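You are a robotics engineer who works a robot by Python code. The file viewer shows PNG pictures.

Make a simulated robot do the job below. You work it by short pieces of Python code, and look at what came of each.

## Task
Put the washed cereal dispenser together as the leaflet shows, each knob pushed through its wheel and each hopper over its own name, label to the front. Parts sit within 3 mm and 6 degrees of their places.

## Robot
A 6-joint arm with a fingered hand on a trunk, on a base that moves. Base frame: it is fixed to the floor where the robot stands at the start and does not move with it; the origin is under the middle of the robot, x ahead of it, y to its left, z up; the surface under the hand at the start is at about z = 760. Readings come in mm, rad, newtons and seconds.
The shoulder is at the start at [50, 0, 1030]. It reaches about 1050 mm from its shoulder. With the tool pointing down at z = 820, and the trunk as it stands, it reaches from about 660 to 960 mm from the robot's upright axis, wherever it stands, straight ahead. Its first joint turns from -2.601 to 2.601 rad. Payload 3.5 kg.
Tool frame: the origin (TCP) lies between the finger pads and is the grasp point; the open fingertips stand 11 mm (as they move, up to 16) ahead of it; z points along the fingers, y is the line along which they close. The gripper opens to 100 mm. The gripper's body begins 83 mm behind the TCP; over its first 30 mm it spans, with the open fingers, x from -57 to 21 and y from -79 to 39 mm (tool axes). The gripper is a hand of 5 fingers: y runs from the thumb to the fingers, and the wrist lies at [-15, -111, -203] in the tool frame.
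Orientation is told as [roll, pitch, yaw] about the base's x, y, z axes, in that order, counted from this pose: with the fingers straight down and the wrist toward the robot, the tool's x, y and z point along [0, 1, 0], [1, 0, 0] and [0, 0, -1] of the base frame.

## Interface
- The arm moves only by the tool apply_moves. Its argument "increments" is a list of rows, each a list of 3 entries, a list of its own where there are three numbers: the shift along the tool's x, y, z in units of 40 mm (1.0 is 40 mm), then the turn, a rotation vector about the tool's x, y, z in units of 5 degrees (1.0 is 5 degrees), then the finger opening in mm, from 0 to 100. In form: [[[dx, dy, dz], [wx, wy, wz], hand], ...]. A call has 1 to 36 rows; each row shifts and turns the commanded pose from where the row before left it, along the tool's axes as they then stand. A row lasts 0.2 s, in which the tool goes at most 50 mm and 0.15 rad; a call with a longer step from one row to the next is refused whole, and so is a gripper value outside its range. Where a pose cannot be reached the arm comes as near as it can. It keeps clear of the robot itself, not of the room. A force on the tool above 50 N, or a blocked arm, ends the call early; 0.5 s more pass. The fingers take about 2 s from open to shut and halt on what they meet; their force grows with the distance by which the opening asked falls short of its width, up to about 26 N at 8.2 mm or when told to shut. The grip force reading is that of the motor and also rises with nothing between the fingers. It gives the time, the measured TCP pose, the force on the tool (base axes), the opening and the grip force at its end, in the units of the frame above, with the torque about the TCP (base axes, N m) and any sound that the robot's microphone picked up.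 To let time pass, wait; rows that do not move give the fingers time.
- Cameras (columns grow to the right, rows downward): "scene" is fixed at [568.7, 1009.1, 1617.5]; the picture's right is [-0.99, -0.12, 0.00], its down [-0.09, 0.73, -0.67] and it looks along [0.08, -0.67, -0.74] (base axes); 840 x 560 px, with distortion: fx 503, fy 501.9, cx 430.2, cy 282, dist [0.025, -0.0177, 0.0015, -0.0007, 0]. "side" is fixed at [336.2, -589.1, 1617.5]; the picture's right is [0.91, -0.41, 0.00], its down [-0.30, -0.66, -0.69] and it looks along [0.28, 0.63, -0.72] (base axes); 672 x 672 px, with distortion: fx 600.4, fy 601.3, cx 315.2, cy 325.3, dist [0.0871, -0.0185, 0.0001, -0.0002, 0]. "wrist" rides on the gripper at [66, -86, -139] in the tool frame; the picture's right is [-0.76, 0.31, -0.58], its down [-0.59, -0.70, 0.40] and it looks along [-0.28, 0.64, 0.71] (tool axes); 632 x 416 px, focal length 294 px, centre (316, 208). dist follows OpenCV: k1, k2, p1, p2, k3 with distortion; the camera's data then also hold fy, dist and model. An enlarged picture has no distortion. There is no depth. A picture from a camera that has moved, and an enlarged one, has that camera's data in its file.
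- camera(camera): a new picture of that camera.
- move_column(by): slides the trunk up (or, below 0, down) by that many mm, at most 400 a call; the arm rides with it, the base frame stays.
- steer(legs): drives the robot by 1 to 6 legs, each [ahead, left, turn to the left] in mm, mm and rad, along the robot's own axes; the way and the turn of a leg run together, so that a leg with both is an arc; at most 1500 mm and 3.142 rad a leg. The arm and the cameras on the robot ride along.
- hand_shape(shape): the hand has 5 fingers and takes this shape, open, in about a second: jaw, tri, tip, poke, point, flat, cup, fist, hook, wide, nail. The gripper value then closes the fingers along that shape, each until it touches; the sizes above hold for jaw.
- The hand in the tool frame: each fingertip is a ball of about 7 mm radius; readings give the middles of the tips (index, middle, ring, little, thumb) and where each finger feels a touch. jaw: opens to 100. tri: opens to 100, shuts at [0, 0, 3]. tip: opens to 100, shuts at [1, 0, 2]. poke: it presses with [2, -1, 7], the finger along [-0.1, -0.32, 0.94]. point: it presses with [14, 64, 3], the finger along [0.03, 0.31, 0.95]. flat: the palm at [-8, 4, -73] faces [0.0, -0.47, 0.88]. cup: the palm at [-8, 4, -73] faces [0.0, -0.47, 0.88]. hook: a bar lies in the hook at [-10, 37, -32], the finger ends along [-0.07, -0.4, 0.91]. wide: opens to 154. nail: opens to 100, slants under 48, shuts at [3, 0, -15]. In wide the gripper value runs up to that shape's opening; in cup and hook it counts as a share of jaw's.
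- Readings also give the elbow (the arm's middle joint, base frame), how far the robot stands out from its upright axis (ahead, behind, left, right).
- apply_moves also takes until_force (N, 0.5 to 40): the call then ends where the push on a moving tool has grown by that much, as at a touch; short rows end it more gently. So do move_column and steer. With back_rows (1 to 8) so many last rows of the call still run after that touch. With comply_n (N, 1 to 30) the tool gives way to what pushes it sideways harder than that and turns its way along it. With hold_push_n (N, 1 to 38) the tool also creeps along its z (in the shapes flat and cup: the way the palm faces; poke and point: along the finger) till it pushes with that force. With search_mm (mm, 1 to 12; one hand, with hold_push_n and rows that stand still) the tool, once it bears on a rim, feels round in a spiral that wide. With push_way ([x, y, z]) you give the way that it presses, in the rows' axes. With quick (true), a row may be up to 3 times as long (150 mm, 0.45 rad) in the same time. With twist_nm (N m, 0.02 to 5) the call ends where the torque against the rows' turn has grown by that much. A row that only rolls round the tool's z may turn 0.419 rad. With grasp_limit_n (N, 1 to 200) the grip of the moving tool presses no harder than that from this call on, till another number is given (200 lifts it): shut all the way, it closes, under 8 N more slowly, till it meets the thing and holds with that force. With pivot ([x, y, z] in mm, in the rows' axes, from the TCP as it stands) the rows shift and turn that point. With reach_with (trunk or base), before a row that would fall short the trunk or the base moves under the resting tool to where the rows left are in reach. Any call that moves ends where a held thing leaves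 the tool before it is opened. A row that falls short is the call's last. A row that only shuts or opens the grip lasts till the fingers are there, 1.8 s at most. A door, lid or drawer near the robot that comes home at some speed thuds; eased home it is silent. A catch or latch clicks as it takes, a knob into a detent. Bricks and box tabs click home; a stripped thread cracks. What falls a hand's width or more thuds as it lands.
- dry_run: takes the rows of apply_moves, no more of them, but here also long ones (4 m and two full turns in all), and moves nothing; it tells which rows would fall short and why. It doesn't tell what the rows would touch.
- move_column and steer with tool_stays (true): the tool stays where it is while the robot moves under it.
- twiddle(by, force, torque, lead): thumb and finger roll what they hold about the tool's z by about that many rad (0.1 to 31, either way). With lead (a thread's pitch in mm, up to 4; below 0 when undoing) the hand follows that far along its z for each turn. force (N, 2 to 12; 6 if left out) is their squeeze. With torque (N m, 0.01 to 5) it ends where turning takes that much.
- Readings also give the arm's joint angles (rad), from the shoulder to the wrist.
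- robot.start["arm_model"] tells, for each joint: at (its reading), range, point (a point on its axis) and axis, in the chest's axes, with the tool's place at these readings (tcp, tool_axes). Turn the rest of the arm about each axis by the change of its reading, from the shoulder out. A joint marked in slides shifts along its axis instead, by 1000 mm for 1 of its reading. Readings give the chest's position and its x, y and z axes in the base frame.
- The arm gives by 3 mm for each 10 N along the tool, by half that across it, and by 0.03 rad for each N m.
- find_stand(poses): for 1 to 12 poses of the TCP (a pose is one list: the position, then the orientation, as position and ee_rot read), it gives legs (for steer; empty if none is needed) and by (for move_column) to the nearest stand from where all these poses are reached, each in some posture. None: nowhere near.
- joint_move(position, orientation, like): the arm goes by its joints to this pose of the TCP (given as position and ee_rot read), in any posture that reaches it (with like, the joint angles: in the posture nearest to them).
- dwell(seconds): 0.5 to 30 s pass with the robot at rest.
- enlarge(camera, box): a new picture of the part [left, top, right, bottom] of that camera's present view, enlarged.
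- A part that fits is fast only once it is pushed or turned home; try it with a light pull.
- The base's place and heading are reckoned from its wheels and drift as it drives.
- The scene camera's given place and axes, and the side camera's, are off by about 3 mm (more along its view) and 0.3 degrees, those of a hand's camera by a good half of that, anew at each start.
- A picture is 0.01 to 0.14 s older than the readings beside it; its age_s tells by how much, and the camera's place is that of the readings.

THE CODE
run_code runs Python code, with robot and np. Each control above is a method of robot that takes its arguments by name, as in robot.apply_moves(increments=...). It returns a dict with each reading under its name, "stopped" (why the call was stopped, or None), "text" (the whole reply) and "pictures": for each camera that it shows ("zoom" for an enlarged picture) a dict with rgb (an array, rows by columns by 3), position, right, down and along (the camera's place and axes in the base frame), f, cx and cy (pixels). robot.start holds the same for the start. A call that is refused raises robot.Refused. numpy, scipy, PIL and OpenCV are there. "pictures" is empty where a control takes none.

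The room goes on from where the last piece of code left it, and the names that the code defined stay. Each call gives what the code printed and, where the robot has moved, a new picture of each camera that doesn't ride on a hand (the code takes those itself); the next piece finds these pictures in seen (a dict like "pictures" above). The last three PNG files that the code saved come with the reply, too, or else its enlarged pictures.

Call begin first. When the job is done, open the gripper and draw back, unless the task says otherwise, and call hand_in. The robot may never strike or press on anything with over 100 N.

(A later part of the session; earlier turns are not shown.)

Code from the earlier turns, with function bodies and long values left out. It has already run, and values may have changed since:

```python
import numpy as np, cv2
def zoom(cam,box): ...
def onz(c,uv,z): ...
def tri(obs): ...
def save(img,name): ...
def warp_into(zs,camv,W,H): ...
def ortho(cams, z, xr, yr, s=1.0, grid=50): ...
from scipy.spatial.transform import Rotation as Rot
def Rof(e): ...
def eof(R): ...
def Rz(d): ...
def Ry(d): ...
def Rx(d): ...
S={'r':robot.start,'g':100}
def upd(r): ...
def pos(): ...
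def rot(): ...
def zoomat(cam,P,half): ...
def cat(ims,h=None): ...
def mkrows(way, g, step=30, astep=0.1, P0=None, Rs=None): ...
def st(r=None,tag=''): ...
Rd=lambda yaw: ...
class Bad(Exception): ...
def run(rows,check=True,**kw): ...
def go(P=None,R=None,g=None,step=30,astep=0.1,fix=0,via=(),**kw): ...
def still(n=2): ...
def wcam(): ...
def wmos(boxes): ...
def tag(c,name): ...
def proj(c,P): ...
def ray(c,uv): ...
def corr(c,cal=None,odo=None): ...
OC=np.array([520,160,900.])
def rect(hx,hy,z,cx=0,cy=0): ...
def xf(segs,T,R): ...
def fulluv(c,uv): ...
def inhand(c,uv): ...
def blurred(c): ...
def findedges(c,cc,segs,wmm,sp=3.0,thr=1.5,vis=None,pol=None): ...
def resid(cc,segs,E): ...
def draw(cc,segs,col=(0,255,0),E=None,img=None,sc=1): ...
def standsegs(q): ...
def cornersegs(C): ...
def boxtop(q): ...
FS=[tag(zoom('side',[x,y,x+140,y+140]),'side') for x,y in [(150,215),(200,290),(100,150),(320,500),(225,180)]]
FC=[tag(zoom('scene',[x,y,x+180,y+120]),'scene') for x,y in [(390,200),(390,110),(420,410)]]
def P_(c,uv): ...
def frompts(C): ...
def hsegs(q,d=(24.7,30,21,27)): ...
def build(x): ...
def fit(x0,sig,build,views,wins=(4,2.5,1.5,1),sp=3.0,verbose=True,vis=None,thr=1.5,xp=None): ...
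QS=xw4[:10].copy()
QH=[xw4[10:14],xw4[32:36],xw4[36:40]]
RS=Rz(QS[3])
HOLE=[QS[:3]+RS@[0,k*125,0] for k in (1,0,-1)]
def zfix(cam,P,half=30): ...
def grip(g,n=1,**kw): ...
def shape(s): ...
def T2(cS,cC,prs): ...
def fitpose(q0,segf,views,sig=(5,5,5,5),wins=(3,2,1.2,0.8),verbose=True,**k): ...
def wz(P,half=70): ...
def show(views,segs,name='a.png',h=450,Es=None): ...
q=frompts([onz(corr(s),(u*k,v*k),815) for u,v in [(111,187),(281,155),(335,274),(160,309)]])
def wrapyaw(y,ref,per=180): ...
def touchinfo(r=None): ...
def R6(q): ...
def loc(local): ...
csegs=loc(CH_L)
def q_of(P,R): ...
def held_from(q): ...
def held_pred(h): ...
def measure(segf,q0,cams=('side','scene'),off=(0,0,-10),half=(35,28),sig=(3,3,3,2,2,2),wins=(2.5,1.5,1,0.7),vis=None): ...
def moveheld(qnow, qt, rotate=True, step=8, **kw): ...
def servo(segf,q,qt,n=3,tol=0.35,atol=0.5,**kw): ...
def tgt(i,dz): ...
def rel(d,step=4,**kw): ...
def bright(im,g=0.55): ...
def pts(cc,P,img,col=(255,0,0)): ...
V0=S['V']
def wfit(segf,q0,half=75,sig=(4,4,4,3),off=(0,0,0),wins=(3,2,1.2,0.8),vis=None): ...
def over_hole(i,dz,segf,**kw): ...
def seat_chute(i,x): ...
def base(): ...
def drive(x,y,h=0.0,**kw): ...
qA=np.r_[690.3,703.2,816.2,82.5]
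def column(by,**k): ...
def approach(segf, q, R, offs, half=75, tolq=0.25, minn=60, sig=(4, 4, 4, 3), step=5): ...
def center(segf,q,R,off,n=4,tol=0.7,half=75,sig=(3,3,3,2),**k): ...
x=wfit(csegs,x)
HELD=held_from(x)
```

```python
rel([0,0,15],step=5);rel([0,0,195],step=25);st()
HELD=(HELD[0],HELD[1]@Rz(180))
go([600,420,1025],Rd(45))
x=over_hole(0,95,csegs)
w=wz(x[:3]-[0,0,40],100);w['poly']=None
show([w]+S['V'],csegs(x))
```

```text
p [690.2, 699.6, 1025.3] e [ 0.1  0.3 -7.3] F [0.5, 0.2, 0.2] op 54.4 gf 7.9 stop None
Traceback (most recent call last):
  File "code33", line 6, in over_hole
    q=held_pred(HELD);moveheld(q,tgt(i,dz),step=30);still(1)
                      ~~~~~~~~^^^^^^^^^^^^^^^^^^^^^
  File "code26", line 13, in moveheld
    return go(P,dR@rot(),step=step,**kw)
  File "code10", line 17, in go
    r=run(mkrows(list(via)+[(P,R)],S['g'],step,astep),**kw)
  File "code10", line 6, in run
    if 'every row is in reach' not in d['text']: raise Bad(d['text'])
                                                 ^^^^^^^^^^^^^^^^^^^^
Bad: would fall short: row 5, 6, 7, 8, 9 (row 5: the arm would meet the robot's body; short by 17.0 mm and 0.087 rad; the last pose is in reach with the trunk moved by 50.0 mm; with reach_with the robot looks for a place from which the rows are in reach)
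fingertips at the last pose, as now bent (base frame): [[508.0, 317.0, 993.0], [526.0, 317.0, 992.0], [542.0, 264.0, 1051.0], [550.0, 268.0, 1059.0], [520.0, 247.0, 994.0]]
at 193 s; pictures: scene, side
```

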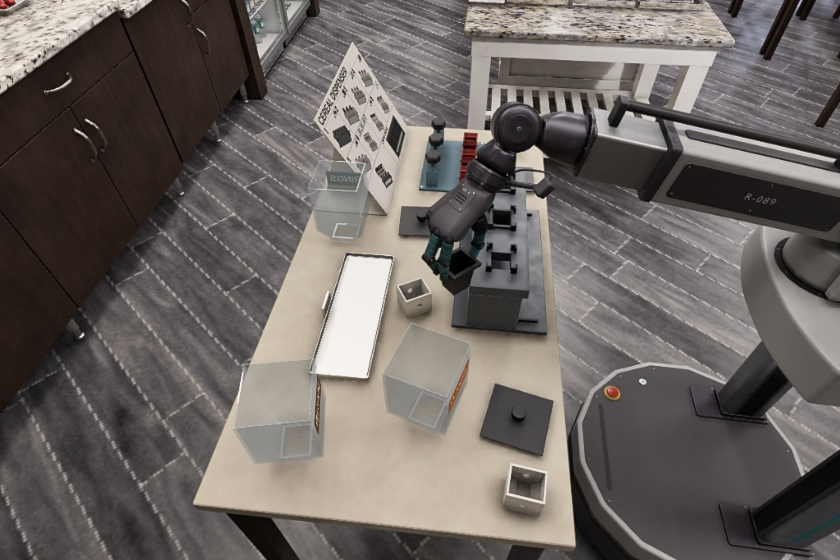

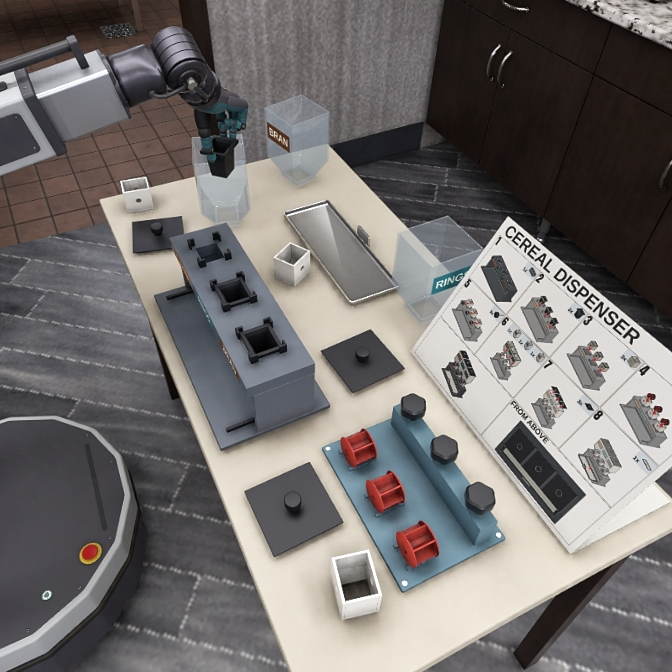

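```python
HELD=(HELD[0],HELD[1]@Rz(180))
go([560,330,1020],Rd(-30))
x=over_hole(0,95,csegs)
w=wz(x[:3]-[0,0,40],100);w['poly']=None
show([w]+S['V'],csegs(x))
```

```text
over [ 0.56  2.14 97.51  0.14 -0.03  0.46] [(79, 0.22), (107, 0.12)]
at 199 s; pictures: scene, side, a.png
```

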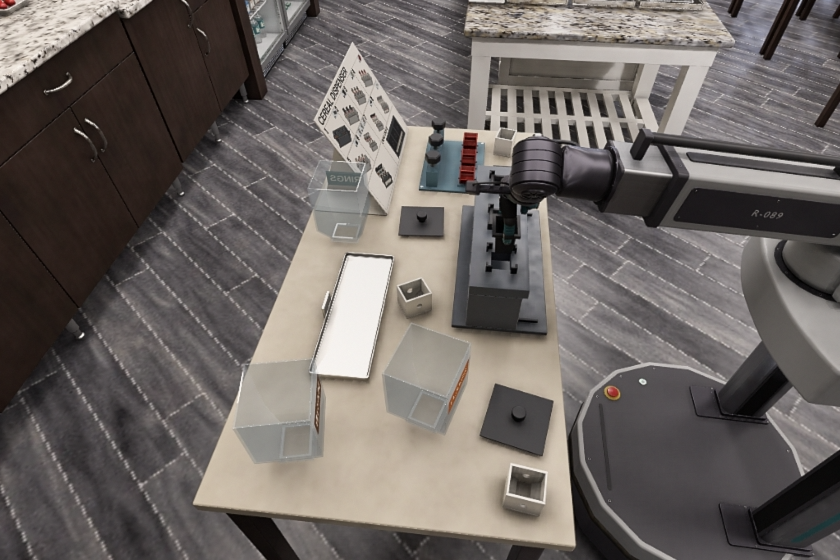

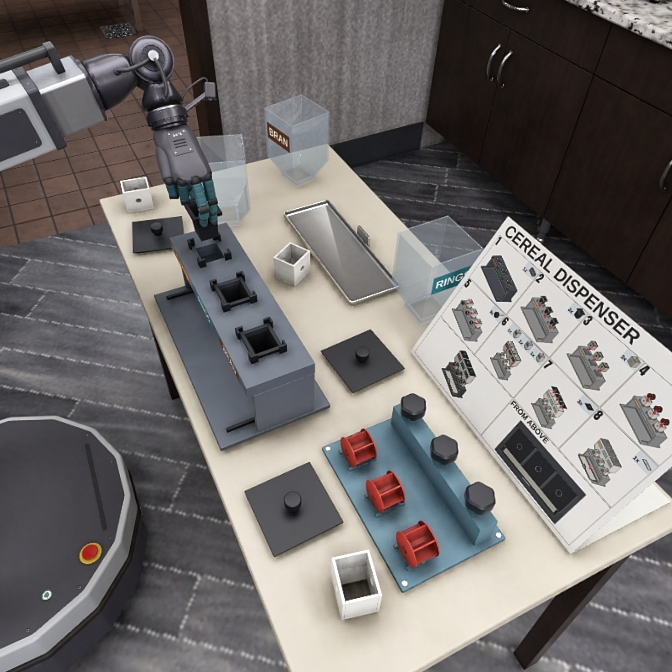

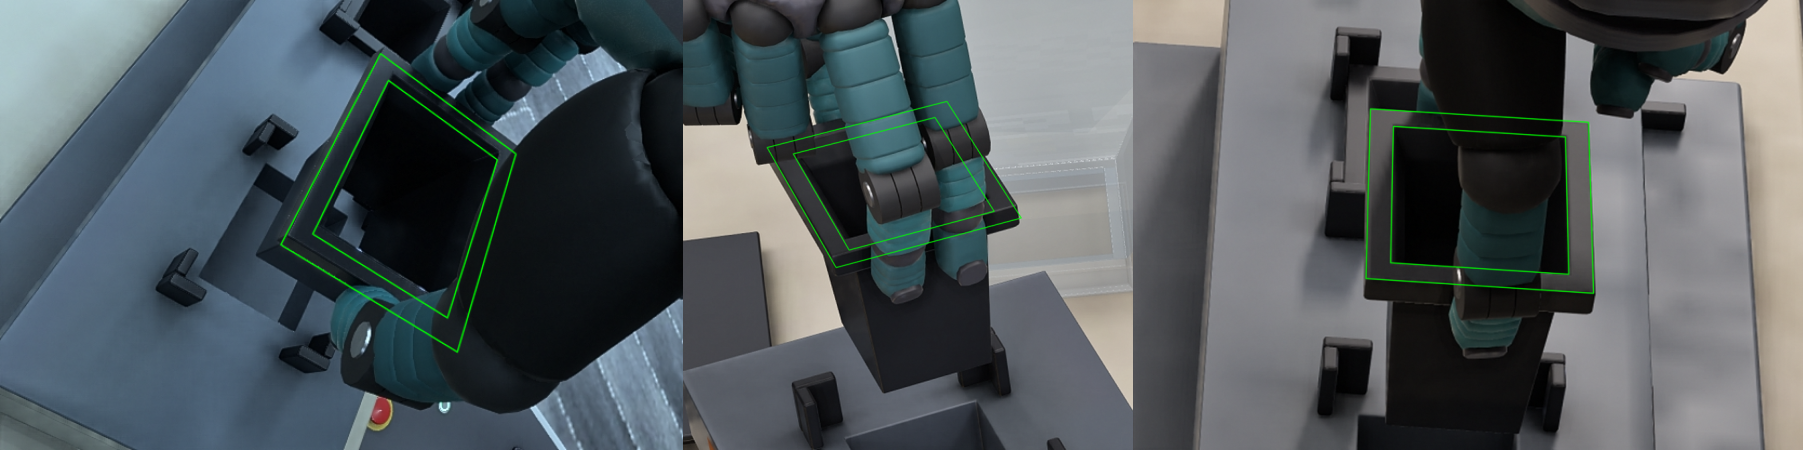

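```python
S['odo']=np.zeros(4)
def rawpos(): return np.array(S['r']['position'],float)
def pos(): od=S['odo'];return Rz(od[3])@(rawpos()-OC)+OC+od[:3]
def rot(): return Rz(S['odo'][3])@Rof(S['r']['ee_rot'])
def tag(c,name):
    c['cam']=name;c['tp']=pos();c['tR']=rot();c['odo']=S['odo'].copy();return c
def zoomat(cam,P,half):
    c=dict(robot.start['pictures'][cam] if cam!='wrist' else robot.camera(camera='wrist')['pictures']['wrist'])
    c=corr(tag(c,cam))
    H,W=c['rgb'].shape[:2]
    u,v=proj(c,P)[0]; hw=half*W/H
    u=np.clip(u,hw,W-hw);v=np.clip(v,half,H-half)
    return zoom(cam,[round(u-hw),round(v-half),round(u+hw),round(v+half)])
_corr0=corr
def corr(c,cal=None,odo=None):
    if 'fixedcam' in c and cal is None: return c['fixedcam']
    return _corr0(c,cal,odo)
def boxpts(q,lo,hi): return xf([[a,b,c] for a in (lo[0],hi[0]) for b in (lo[1],hi[1]) for c in (lo[2],hi[2])],q[:3],R6(q))
def occl(boxes):
    # boxes: list of (q,lo,hi); hides points whose ray to the camera meets a box
    def vis(k,P,cc):
        ok=np.ones(len(P),bool)
        for q,lo,hi in boxes:
            R=R6(q);a=(P-q[:3])@R;d=(cc['position']-P)@R;d=np.where(abs(d)<1e-9,1e-9,d)
            t1=(np.array(lo)-a)/d;t2=(np.array(hi)-a)/d
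            tn=np.minimum(t1,t2).max(1);tf=np.maximum(t1,t2).min(1)
            ok&=~((tn<tf)&(tf>0.002)&(tn<1))
        return ok
    return vis
BIGHAND=np.array([[285,205],[330,150],[385,125],[445,128],[632,190],[632,416],[240,416],[240,330],[280,300],[300,260]],np.float32)
STAND=standsegs(QS)
STAND_REF=[STAND[:4]]
def shiftcam(cc,d,C):
    o=dict(cc);Q=Rot.from_rotvec(np.radians(d[3:])).as_matrix()
    o['position']=Q@(cc['position']-C)+C+d[:3]
    for a in ('right','down','along'): o[a]=Q@cc[a]
    return o
def localize(segs,boxes=(),tiles=([0,0,316,208],[0,208,316,416]),wins=(5,3,1.5,0.8),sig=(4,4,1,.2,.2,.3),upd_odo=True,poly=BIGHAND,extra=()):
    V=[tag(zoom('wrist',b),'wrist') for b in tiles]
    for v in V: v['poly']=poly
    cs={id(c):corr(c) for c in V};C=pos()
    d,Es=fit(np.zeros(6),sig,lambda x:(segs,lambda c:shiftcam(cs[id(c)],x,C)),V,wins=wins,sp=3,verbose=False,vis=occl(boxes))
    for v in V+list(extra): v['fixedcam']=shiftcam(_corr0(v),d,C)
    r=np.concatenate([resid(corr(v),segs,E) for v,E in zip(V,Es)])
    S['L']=V;S['LE']=Es;S['lq']=(len(r),round(float(np.median(abs(r))),2),round(float(np.mean(abs(r)<0.3)),2))
    if upd_odo:
        od=S['odo'].copy();od[3]+=d[5]*0.7;newp=C+d[:3]
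        od[:3]=newp-(Rz(od[3])@(rawpos()-OC)+OC);S['odo']=od
    return d
CHBOX=([-27,-31,-59],[27,31,1])
CHSEAT=[np.r_[HOLE[2]+RS@[0.6,0.15,8],QS[3]+.1],np.r_[HOLE[1]+[0.4,0.42,8],QS[3]]]
refsegs=np.concatenate([STAND[:8]]+[csegs(q) for q in CHSEAT])
q0=held_pred(HELD);w=wz(q0[:3],75);w['poly']=None
d=localize(refsegs,[(q0,)+CHBOX],extra=[w]);print(d,S['lq'],S['odo'])
x,_=fitpose(held_pred(HELD),csegs,[w],sig=(2,2,2,1,1,1),wins=(2,1.2,.8));print(x-tgt(0,0))
save(cat([draw(corr(v),refsegs,E=E) for v,E in zip(S['L'],S['LE'])]+[draw(corr(w),csegs(x))],400),'a.png')
```

```text
[-0.22 -0.59  0.86 -0.06 -0.   -0.  ] (230, 0.07, 0.83) [-0.23 -0.59  0.86 -0.  ]
n,med [(76, 0.16)]
[-0.47  1.13 96.1  -0.03  0.83 -0.43]
at 199 s; pictures: a.png
```

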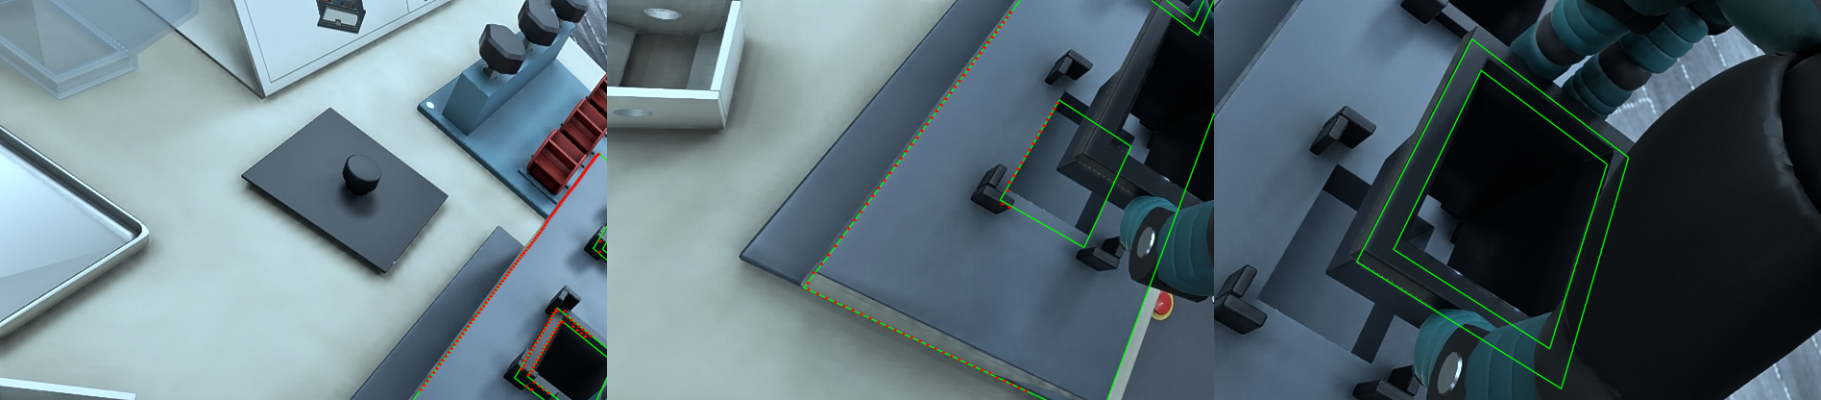

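```python
REF={'segs':refsegs,'boxes':[],'box':CHBOX,'whalf':75}
def measure(segf,q0,cams=('side','scene'),off=(0,0,-10),half=(35,28),sig=(3,3,3,2,2,2),wins=(2.5,1.5,1,0.7),vis=None):
    V=[]
    for cn in cams:
        if cn=='wrist':
            h=held_from(q0)
            w=wz(np.array(q0[:3])+off,REF['whalf']);w['poly']=None
            localize(REF['segs'],[(q0,)+REF['box']]+REF['boxes'],extra=[w],wins=(3,1.5,0.8))
            q0=held_pred(h);V.append(w)
        else: V.append(zfix(cn,np.array(q0[:3])+off,half[0] if cn=='side' else half[1]))
    x,Es=fitpose(q0,segf,V,sig=sig,wins=wins,verbose=False,vis=vis)
    S['V']=V;S['E']=Es
    segs=segf(x);S['q']=[(len(E),round(float(np.median(abs(resid(corr(c),segs,E)))),2)) for c,E in zip(V,Es) if len(E)]
    return x
A3=dict(cams=('wrist','side','scene'),wins=(1.8,1.2,0.7))
x=measure(csegs,x,**A3);print(x-tgt(0,0),S['q'])
x=servo(csegs,x,tgt(0,65),n=1,**A3)
x=servo(csegs,x,tgt(0,32),n=4,tol=0.45,atol=0.8,**A3)
show(S['V'],csegs(x))
```

```text
[-0.05  1.54 96.76  0.01  1.86 -2.16] [(71, 0.16), (66, 0.27), (99, 0.32)]
 err [ 0.64 -0.36  0.4   0.73 -1.82  0.76] [(105, 0.15), (79, 0.34), (103, 0.12)] F [-0.4, 0.8, -0.7]
 err [-1.52  1.29  0.06 -1.12  0.2   0.04] [(100, 0.17), (57, 0.21), (68, 0.15)] F [0.0, 0.1, -0.5]
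 err [ 1.34  0.09 -1.14  0.46  0.44 -1.33] [(105, 0.17), (67, 0.41), (100, 0.16)] F [0.0, -0.7, -0.3]
 err [ 0.41  2.05  1.96  0.34 -0.22  0.23] [(105, 0.11), (80, 0.29), (107, 0.08)] F [0.1, 0.2, -0.1]
 err [-0.38 -0.53  0.82  1.48 -0.06  2.09] [(100, 0.1), (84, 0.16), (108, 0.13)] F [-0.5, -0.1, -1.2]
at 205 s; pictures: scene, side, a.png
```

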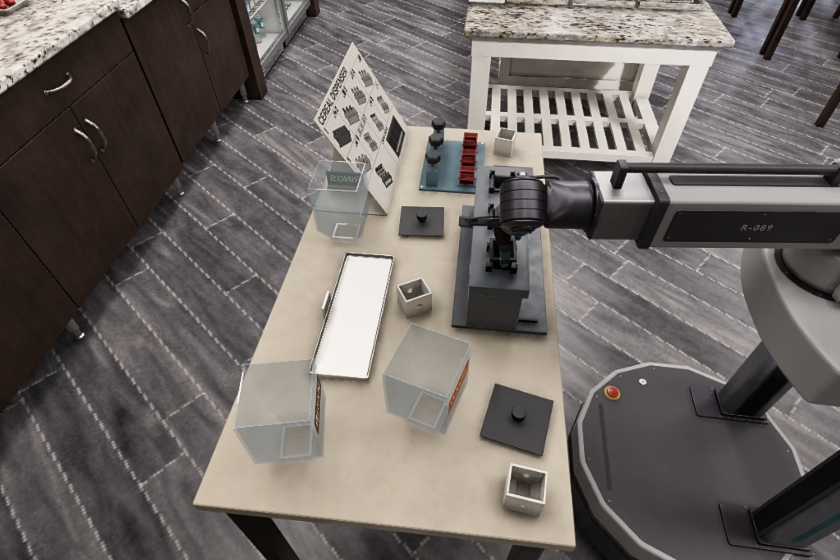

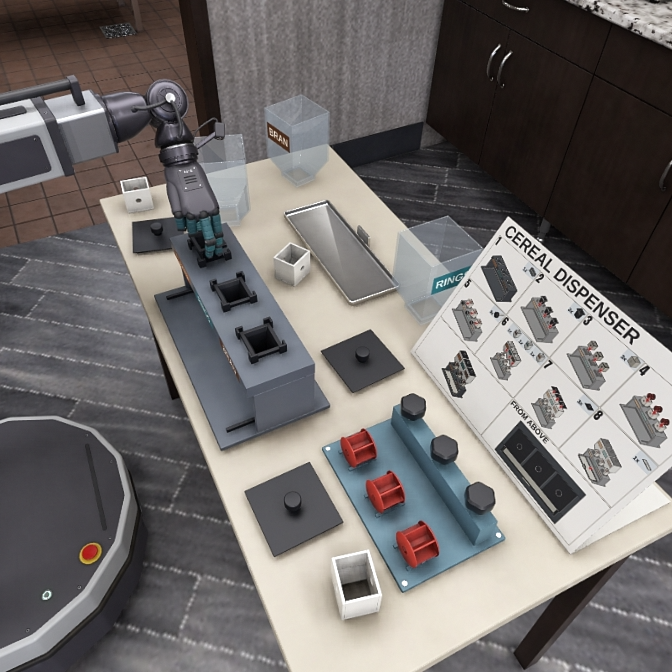

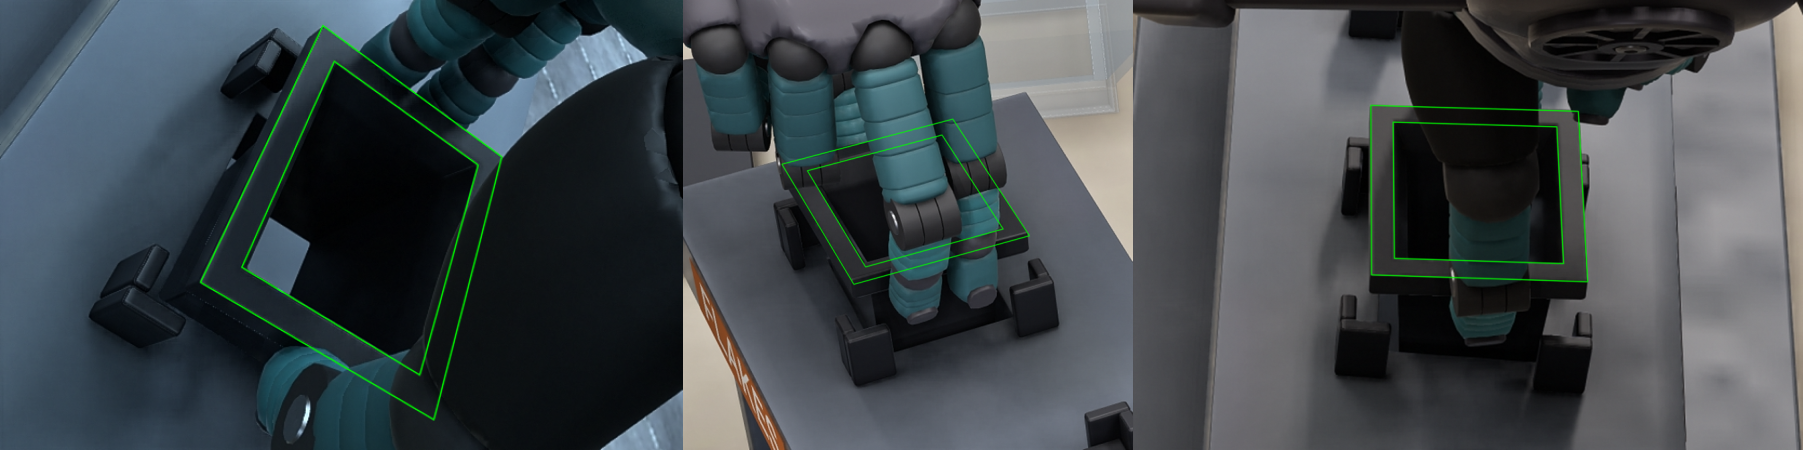

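```python
h=held_from(x);print(h[0],HELD[0],np.degrees(Rot.from_matrix(HELD[1].T@h[1]).as_rotvec()));st()
x=held_pred((h[0],HELD[1]))
A3=dict(cams=('wrist','side','scene'),wins=(2.2,1.4,0.8),sig=(2,2,2,.15,.15,.15))
x=servo(csegs,x,tgt(0,30),n=4,tol=0.5,atol=0.8,**A3)
show(S['V'],csegs(x))
```

```text
[ 1.82 -0.2  -0.6 ] [-0.76 -0.43  0.76] [ 0.56 -0.38  1.71]
 p [516.9, 278.4, 930.4] e [ -2.4  -0.4 -88.5] F [-0.5, -0.1, -1.2] op 55.7 gf 8.4 stop None
 err [ 1.34 -0.21  0.24 -0.1   0.02  0.07] [(98, 0.11), (84, 0.17), (109, 0.15)] F [-1.0, 0.0, -0.6]
 err [ 0.43 -0.06  0.12 -0.01  0.06  0.08] [(99, 0.11), (80, 0.17), (109, 0.14)] F [0.7, 1.1, 0.4]
at 207 s; pictures: scene, side, a.png
```

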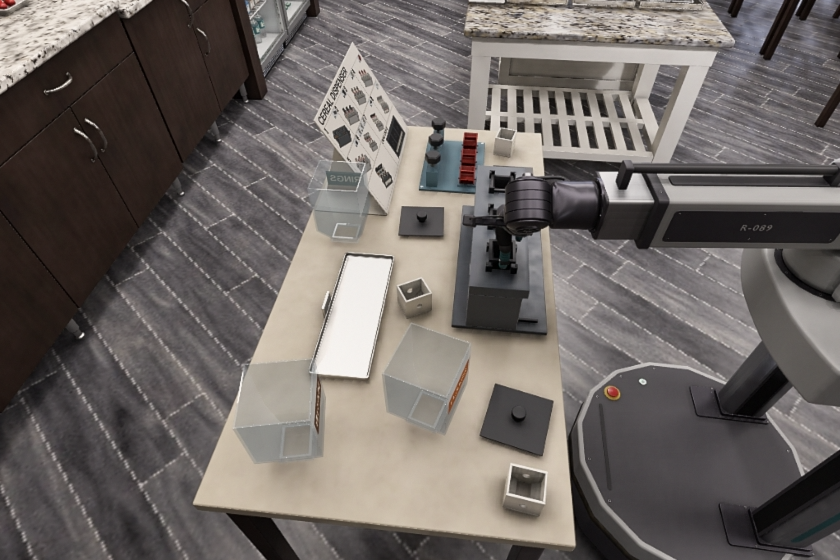

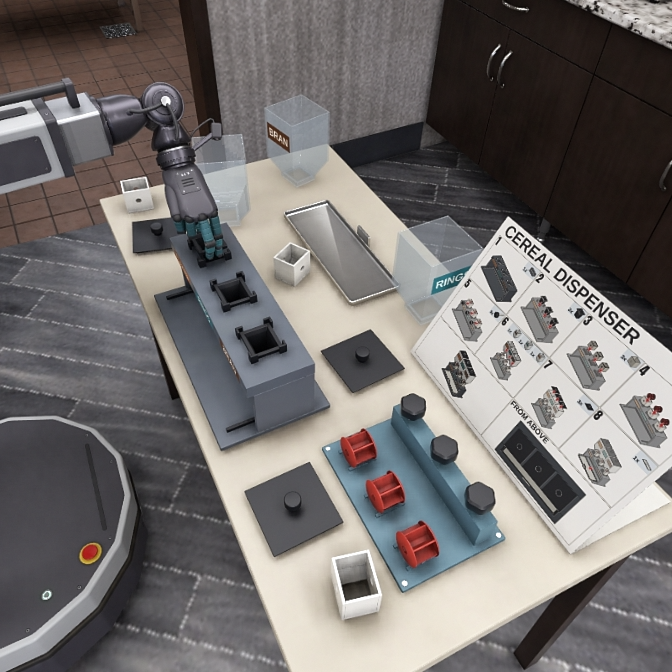

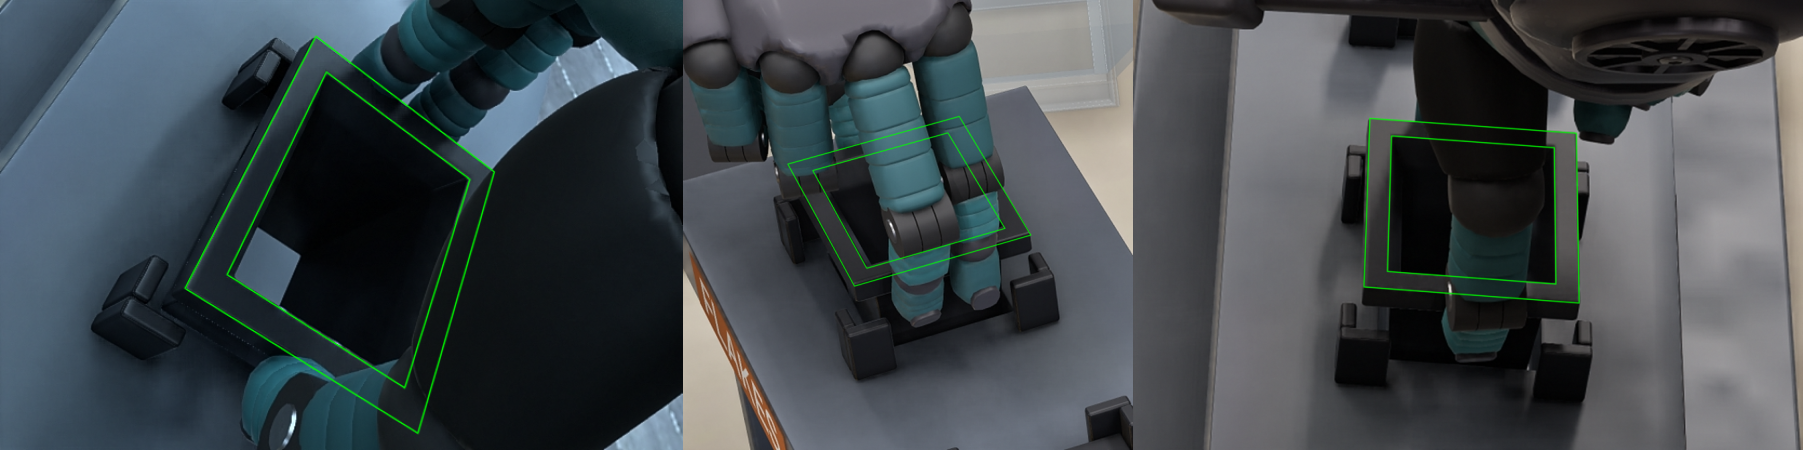

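```python
h=held_from(x)
rel([0,0,-20],step=2,until_force=3);st();print(touchinfo()[-2:])
x=measure(csegs,held_pred(h),**A3);e=x-tgt(0,0);print(e,S['q'])
if e[2]<17.5:
    grip(72,3);print(touchinfo()[-1]);rel([0,0,25],step=8);go(pos()+[0,0,65])
    go([520,200,1010],Rd(-20))
    x=measure(csegs,tgt(0,8),sig=(2,2,3,1,1,1));print('final',x-tgt(0,0),S['q'])
show(S['V'],csegs(x),h=350)
```

```text
p [517.3, 280.0, 911.0] e [  0.2   0.3 -88.4] F [-0.2, 0.8, 0.2] op 55.7 gf 7.7 stop stopped in row 10: the force on the tool changed by as much as was asked; the commanded pose now lies on the row's line, as far along as the tool got
['touch: [[8.5, 28.7, 1.4], [-8.6, 28.7, 3.9], -, -, [0.2, -31.4, 3.4]]', "stopped in row 10: the force on the tool changed by as much as was asked; the commanded pose now lies on the row's line, as far along as the tool got"]
[ 0.21  1.34 13.87  0.    0.12 -0.16] [(75, 0.19), (83, 0.17), (104, 0.12)]
fingertips: [[8.3, 43.0, 3.1], [-8.0, 42.4, 4.3], [-23.6, -17.4, -41.6], [-33.3, -15.3, -49.3], [-0.3, -44.2, 3.2]]
Traceback (most recent call last):
  File "code43", line 7, in <module>
    go([520,200,1010],Rd(-20))
    ~~^^^^^^^^^^^^^^^^^^^^^^^^
  File "code10", line 17, in go
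    r=run(mkrows(list(via)+[(P,R)],S['g'],step,astep),**kw)
  File "code10", line 6, in run
    if 'every row is in reach' not in d['text']: raise Bad(d['text'])
                                                 ^^^^^^^^^^^^^^^^^^^^
Bad: would fall short: row 6, 7, 8, 9, 10, 11, 12 (row 6: joint 3 at its end (1 is at the shoulder); short by 6.0 mm and 0.087 rad; the last pose is in reach with the trunk moved by -100.0 mm; with reach_with the robot looks for a place from which the rows are in reach)
fingertips at the last pose, as now bent (base frame): [[564.0, 191.0, 1008.0], [558.0, 175.0, 1007.0], [497.0, 180.0, 1052.0], [494.0, 172.0, 1059.0], [479.0, 213.0, 1008.0]]
at 214 s; pictures: scene, side, 547_zoom.png, 548_zoom.png, 549_zoom.png
```

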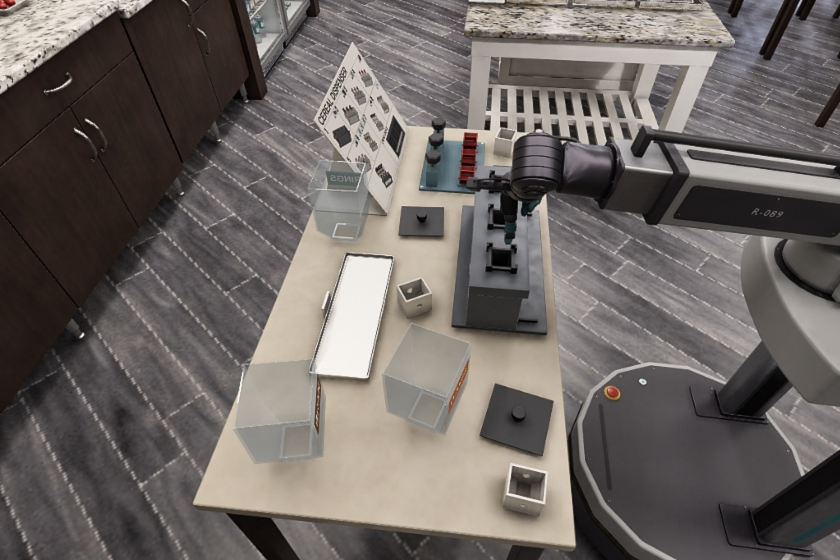

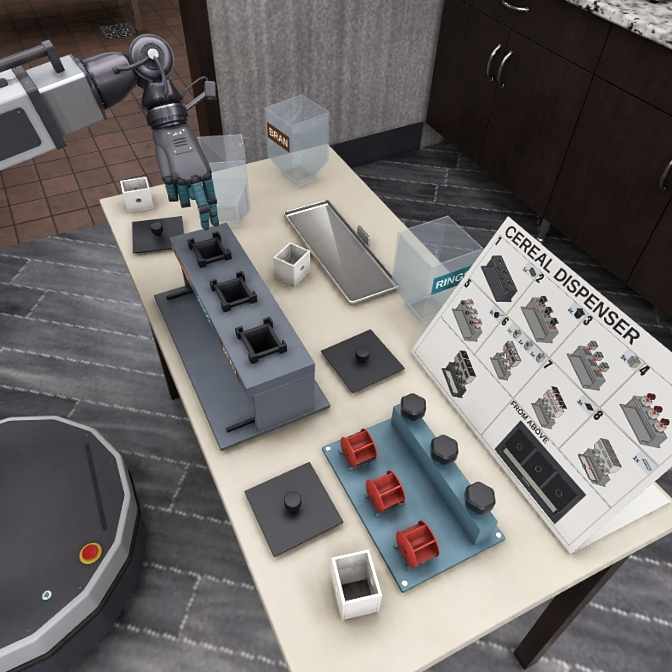

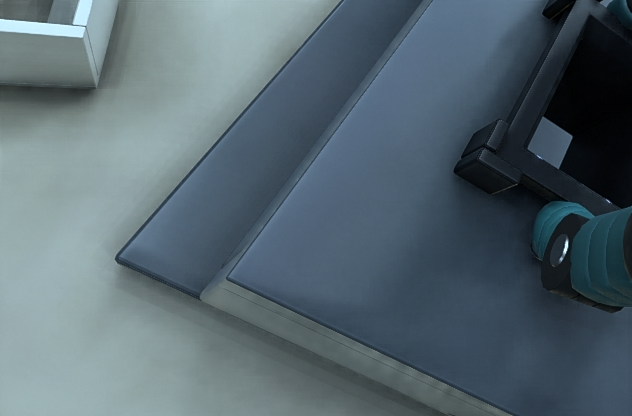

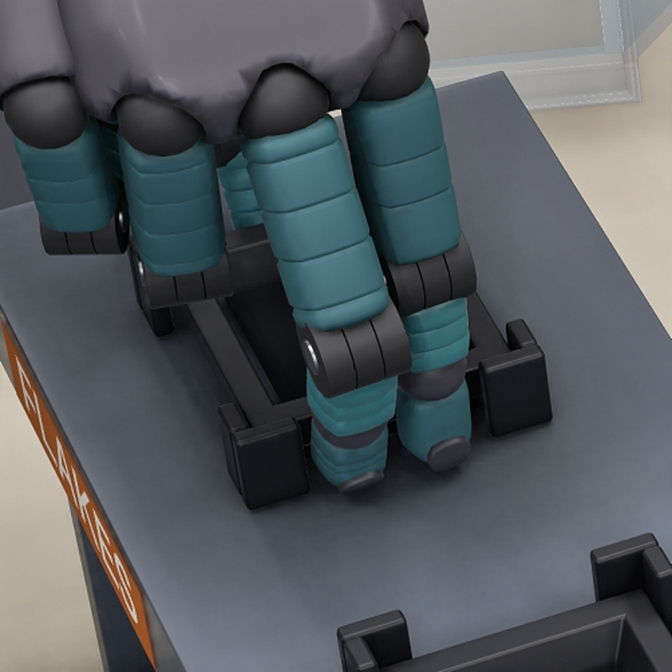

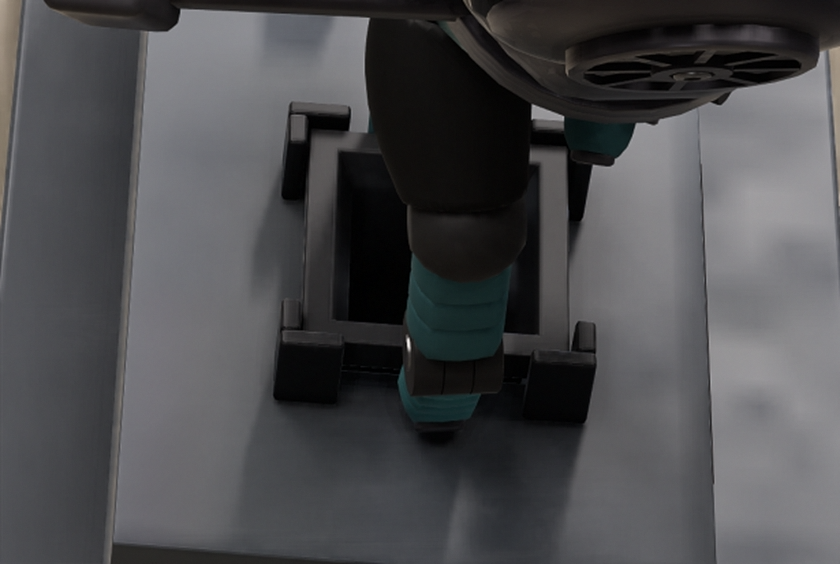

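```python
go([520,480,1020],Rd(0))
x=measure(csegs,tgt(0,8),sig=(2,2,3,1,1,1));print('final',x-tgt(0,0),S['q'])
CHSEAT.append(x)
V0=S['V']
H_L=rect(26,30,0)+rect(22,26.5,0);housegs=loc(H_L)
q=QH[1].copy();q[3]+=180
go([q[0],q[1],980],Rd(q[3]),g=72);go(q[:3]+[0,0,70],step=20,fix=1)
x=wfit(housegs,q,half=70,wins=(6,3,2,1.2,0.8),sig=(8,8,2,3),off=(0,0,-20));print(x,S['wq'])
save(cat([draw(corr(V0[1]),csegs(CHSEAT[-1])),draw(corr(S['w']),housegs(x))],450),'a.png')
```

```text
Traceback (most recent call last):
  File "code44", line 2, in <module>
    go([520,480,1020],Rd(0))
    ~~^^^^^^^^^^^^^^^^^^^^^^
  File "code10", line 17, in go
    r=run(mkrows(list(via)+[(P,R)],S['g'],step,astep),**kw)
  File "code10", line 6, in run
    if 'every row is in reach' not in d['text']: raise Bad(d['text'])
                                                 ^^^^^^^^^^^^^^^^^^^^
Bad: would fall short: row 8, 10, 14 (row 8: joint 3 at its end (1 is at the shoulder); short by 11.0 mm and 0.087 rad; the last pose is in reach with the trunk moved by -100.0 mm; with reach_with the robot looks for a place from which the rows are in reach)
fingertips at the last pose, as now bent (base frame): [[564.0, 486.0, 1019.0], [564.0, 469.0, 1018.0], [505.0, 453.0, 1062.0], [505.0, 444.0, 1070.0], [477.0, 477.0, 1018.0]]
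at 214 s; pictures: scene, side
```

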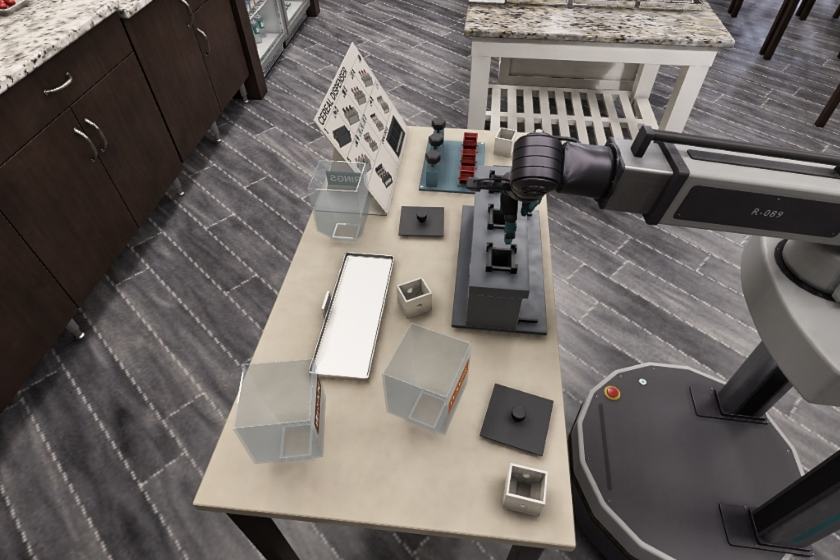

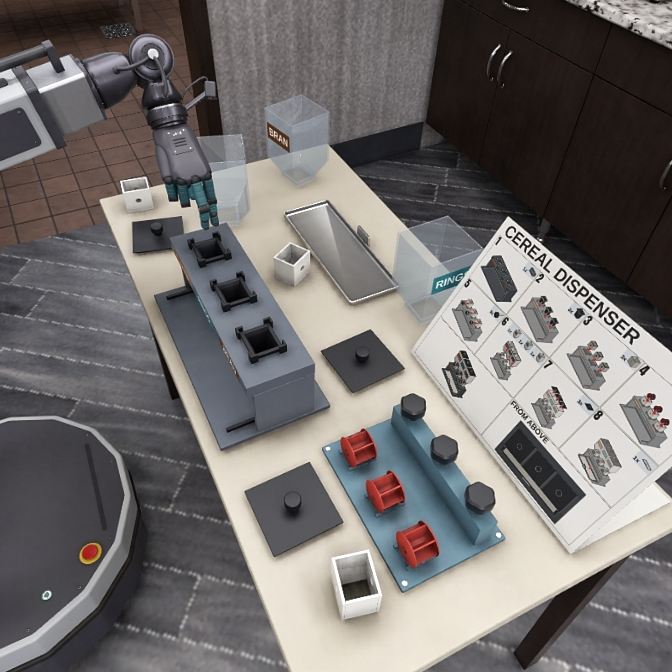

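```python
drive(-160,170)
go([540,480,1020],Rd(10))
x=measure(csegs,tgt(0,8),sig=(2,2,3,1,1,1));print('final',x-tgt(0,0),S['q'])
CHSEAT.append(x)
V0=S['V']
H_L=rect(26,30,0)+rect(22,26.5,0);housegs=loc(H_L)
q=QH[1].copy();q[3]+=180
go([q[0],q[1],990],Rd(q[3]),g=72);go(q[:3]+[0,0,70],step=20,fix=1)
x=wfit(housegs,q,half=70,wins=(6,3,2,1.2,0.8),sig=(8,8,2,3),off=(0,0,-20));print(x,S['wq'])
save(cat([draw(corr(V0[1]),csegs(CHSEAT[-1])),draw(corr(S['w']),housegs(x))],450),'a.png')
```

```text
base [-157.9   170.8     0.01] None
final [ 0.19  0.04  8.09 -0.18 -0.26  0.17] [(121, 0.1), (19, 0.06)]
[455.1  689.56 816.41  83.88] (124, 0.09)
at 225 s; pictures: scene, side, a.png
```

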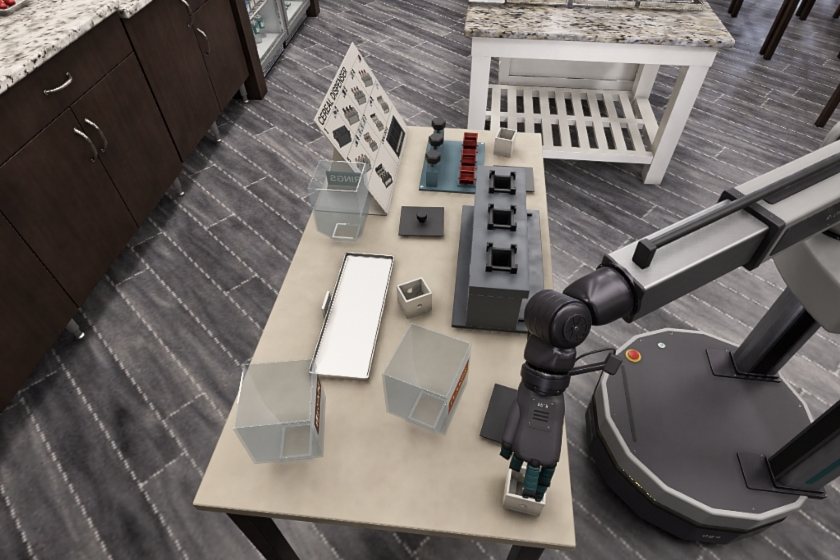

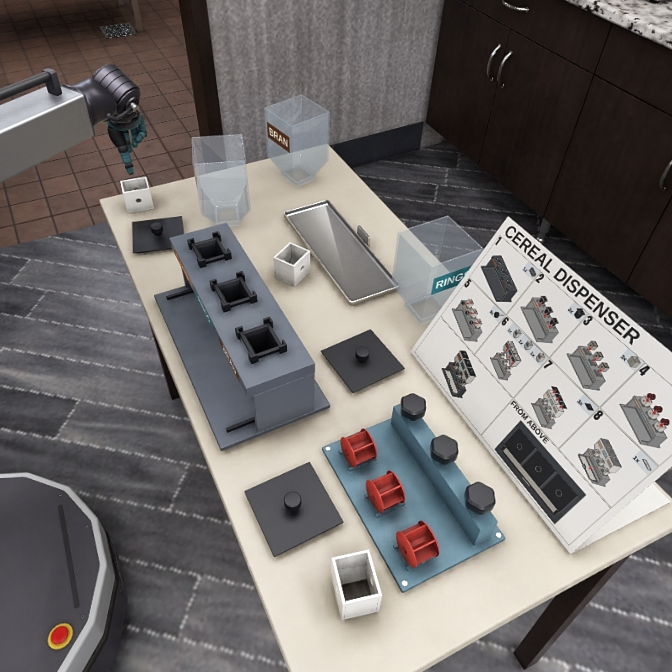

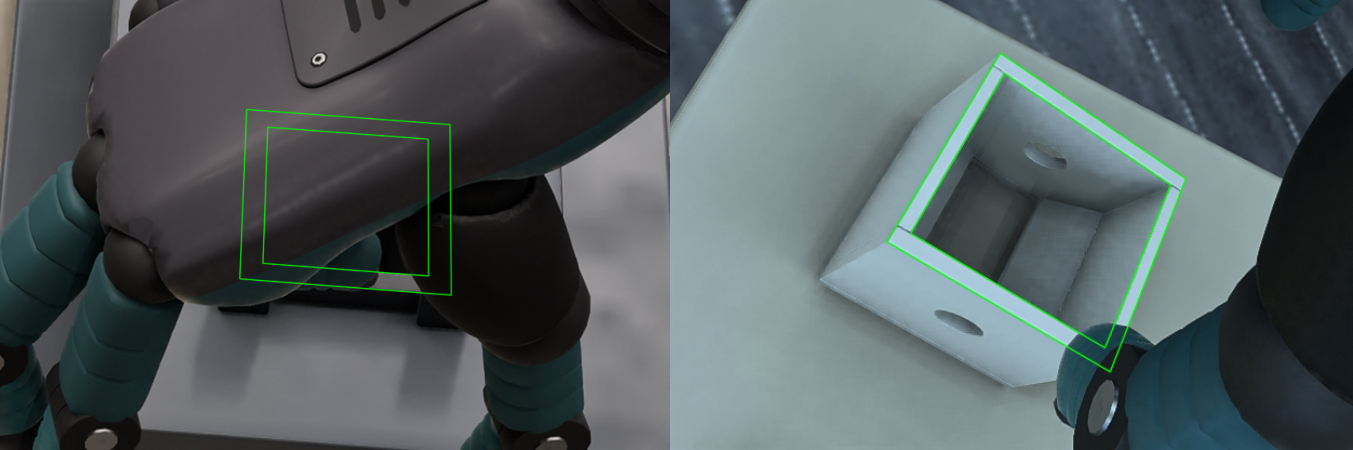

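```python
def plane(c,O,ex,ey,ur,vr,s=10,grid=5,g=1.0):
    cc=corr(c);W=int((ur[1]-ur[0])*s);H=int((vr[1]-vr[0])*s)
    jj,ii=np.meshgrid(np.arange(W),np.arange(H))
    P=np.array(O)+(ur[0]+jj/s)[...,None]*np.array(ex)+(vr[1]-ii/s)[...,None]*np.array(ey)
    uv=proj(cc,P.reshape(-1,3)).reshape(H,W,2).astype(np.float32)
    im=bright(cv2.remap(c['rgb'],uv[...,0],uv[...,1],cv2.INTER_CUBIC),g)
    if grid:
        ov=im.copy()
        for u in np.arange(np.ceil(ur[0]/grid)*grid,ur[1],grid):
            j=int(round((u-ur[0])*s));cv2.line(ov,(j,0),(j,H),(0,255,0) if u else (255,0,0),1);cv2.putText(im,'%g'%u,(j+2,10),0,0.35,(255,0,0),1);cv2.putText(ov,'%g'%u,(j+2,10),0,0.35,(255,0,0),1)
        for v in np.arange(np.ceil(vr[0]/grid)*grid,vr[1],grid):
            i=int(round((vr[1]-v)*s));cv2.line(ov,(0,i),(W,i),(0,255,0) if v else (255,0,0),1);cv2.putText(im,'%g'%v,(2,i-2),0,0.35,(255,0,0),1);cv2.putText(ov,'%g'%v,(2,i-2),0,0.35,(255,0,0),1)
        im=cv2.addWeighted(im,0.65,ov,0.35,0)
    return im
R=R6(x);ims=[plane(S['w'],x[:3]+R@[-26,0,0],-R[:,1],[0,0,1],(-32,32),(-62,2),7),plane(S['w'],x[:3]+R@[22,0,0],-R[:,1],[0,0,1],(-32,32),(-62,2),7)]
R=R6(QH[1]);ims.append(plane(FS[2],QH[1][:3]+R@[26,0,0],R[:,1],[0,0,1],(-32,32),(-62,2),7));ims.append(plane(FC[2],QH[1][:3]+R@[-26,0,0],-R[:,1],[0,0,1],(-32,32),(-62,2),7))
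save(cat(ims),'a.png')
```

```text
at 225 s; pictures: a.png
```

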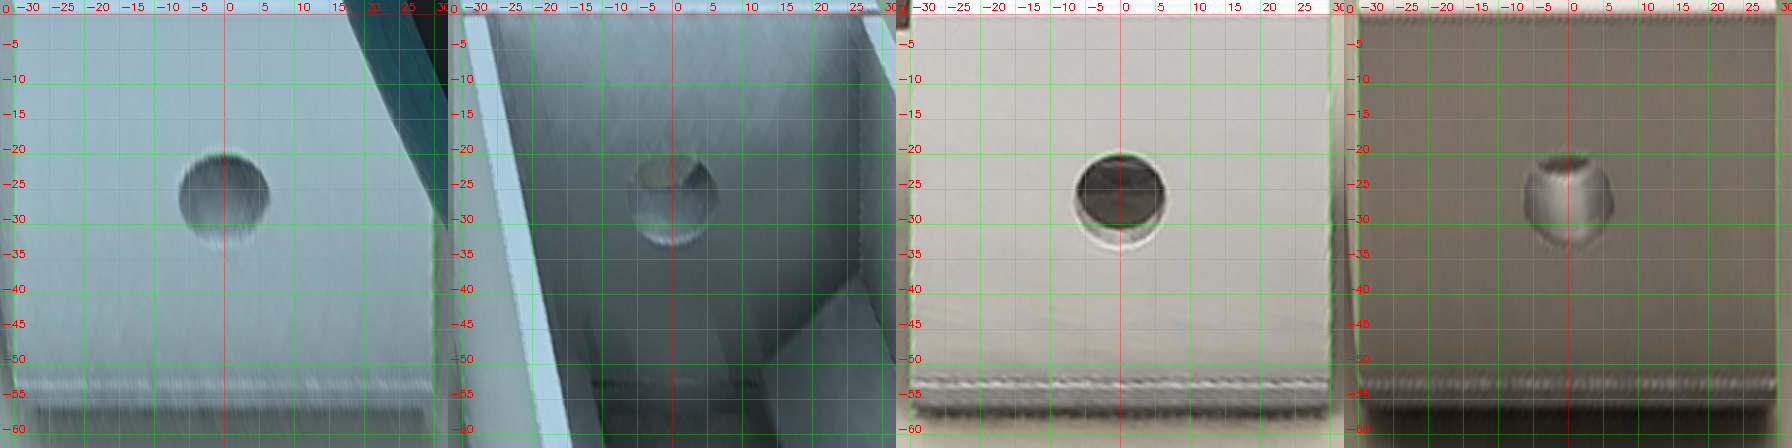

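```python
def pick_housing(x,R):
    x=approach(housegs,x,R,[(0,0,25),(0,0,-7)])
    x=center(housegs,x,R,(0,0,-7),tol=1.0,n=3)
    grip(58,2);r=grip(40,1,grasp_limit_n=10);still(3);st();print(touchinfo()[-1])
    x=wfit(housegs,x);h=held_from(x);print(h[0],S['wq'])
    return h
HELD=pick_housing(x,Rd(x[3]))
rel([0,0,15],step=5);rel([0,0,195],step=25);st()
x=over_hole(0,110,housegs)
show(S['V'],housegs(x))
```

```text
in tool [ 0.94  2.51 -8.38] (90, 0.07)
 c [-0.67  2.62  1.38] (90, 0.08) [455.66 687.   807.71]
 c [ 2.56 -0.38  0.66] (88, 0.08) [453.56 690.3  808.81]
 c [-2.64 -1.35 -0.26] (93, 0.08) [457.76 690.8  809.61]
 p [458.5, 687.5, 809.4] e [ 0.   0.2 83.7] F [-0.8, -0.9, 0.4] op 47.4 gf 10.1 stop None
touch: [[8.7, 25.1, 4.4], [-8.1, 25.3, 4.1], -, -, [0.5, -26.5, 2.4]]
[ 2.85 -3.01 -7.4 ] (92, 0.07)
 p [456.4, 688.3, 1019.9] e [ 0.   0.2 83.7] F [0.0, 0.6, 0.1] op 47.4 gf 9.6 stop None
over [  4.48  -6.31 107.49  -0.32   0.64  -0.22] [(117, 0.12), (134, 0.1)]
at 243 s; pictures: scene, side, a.png
```

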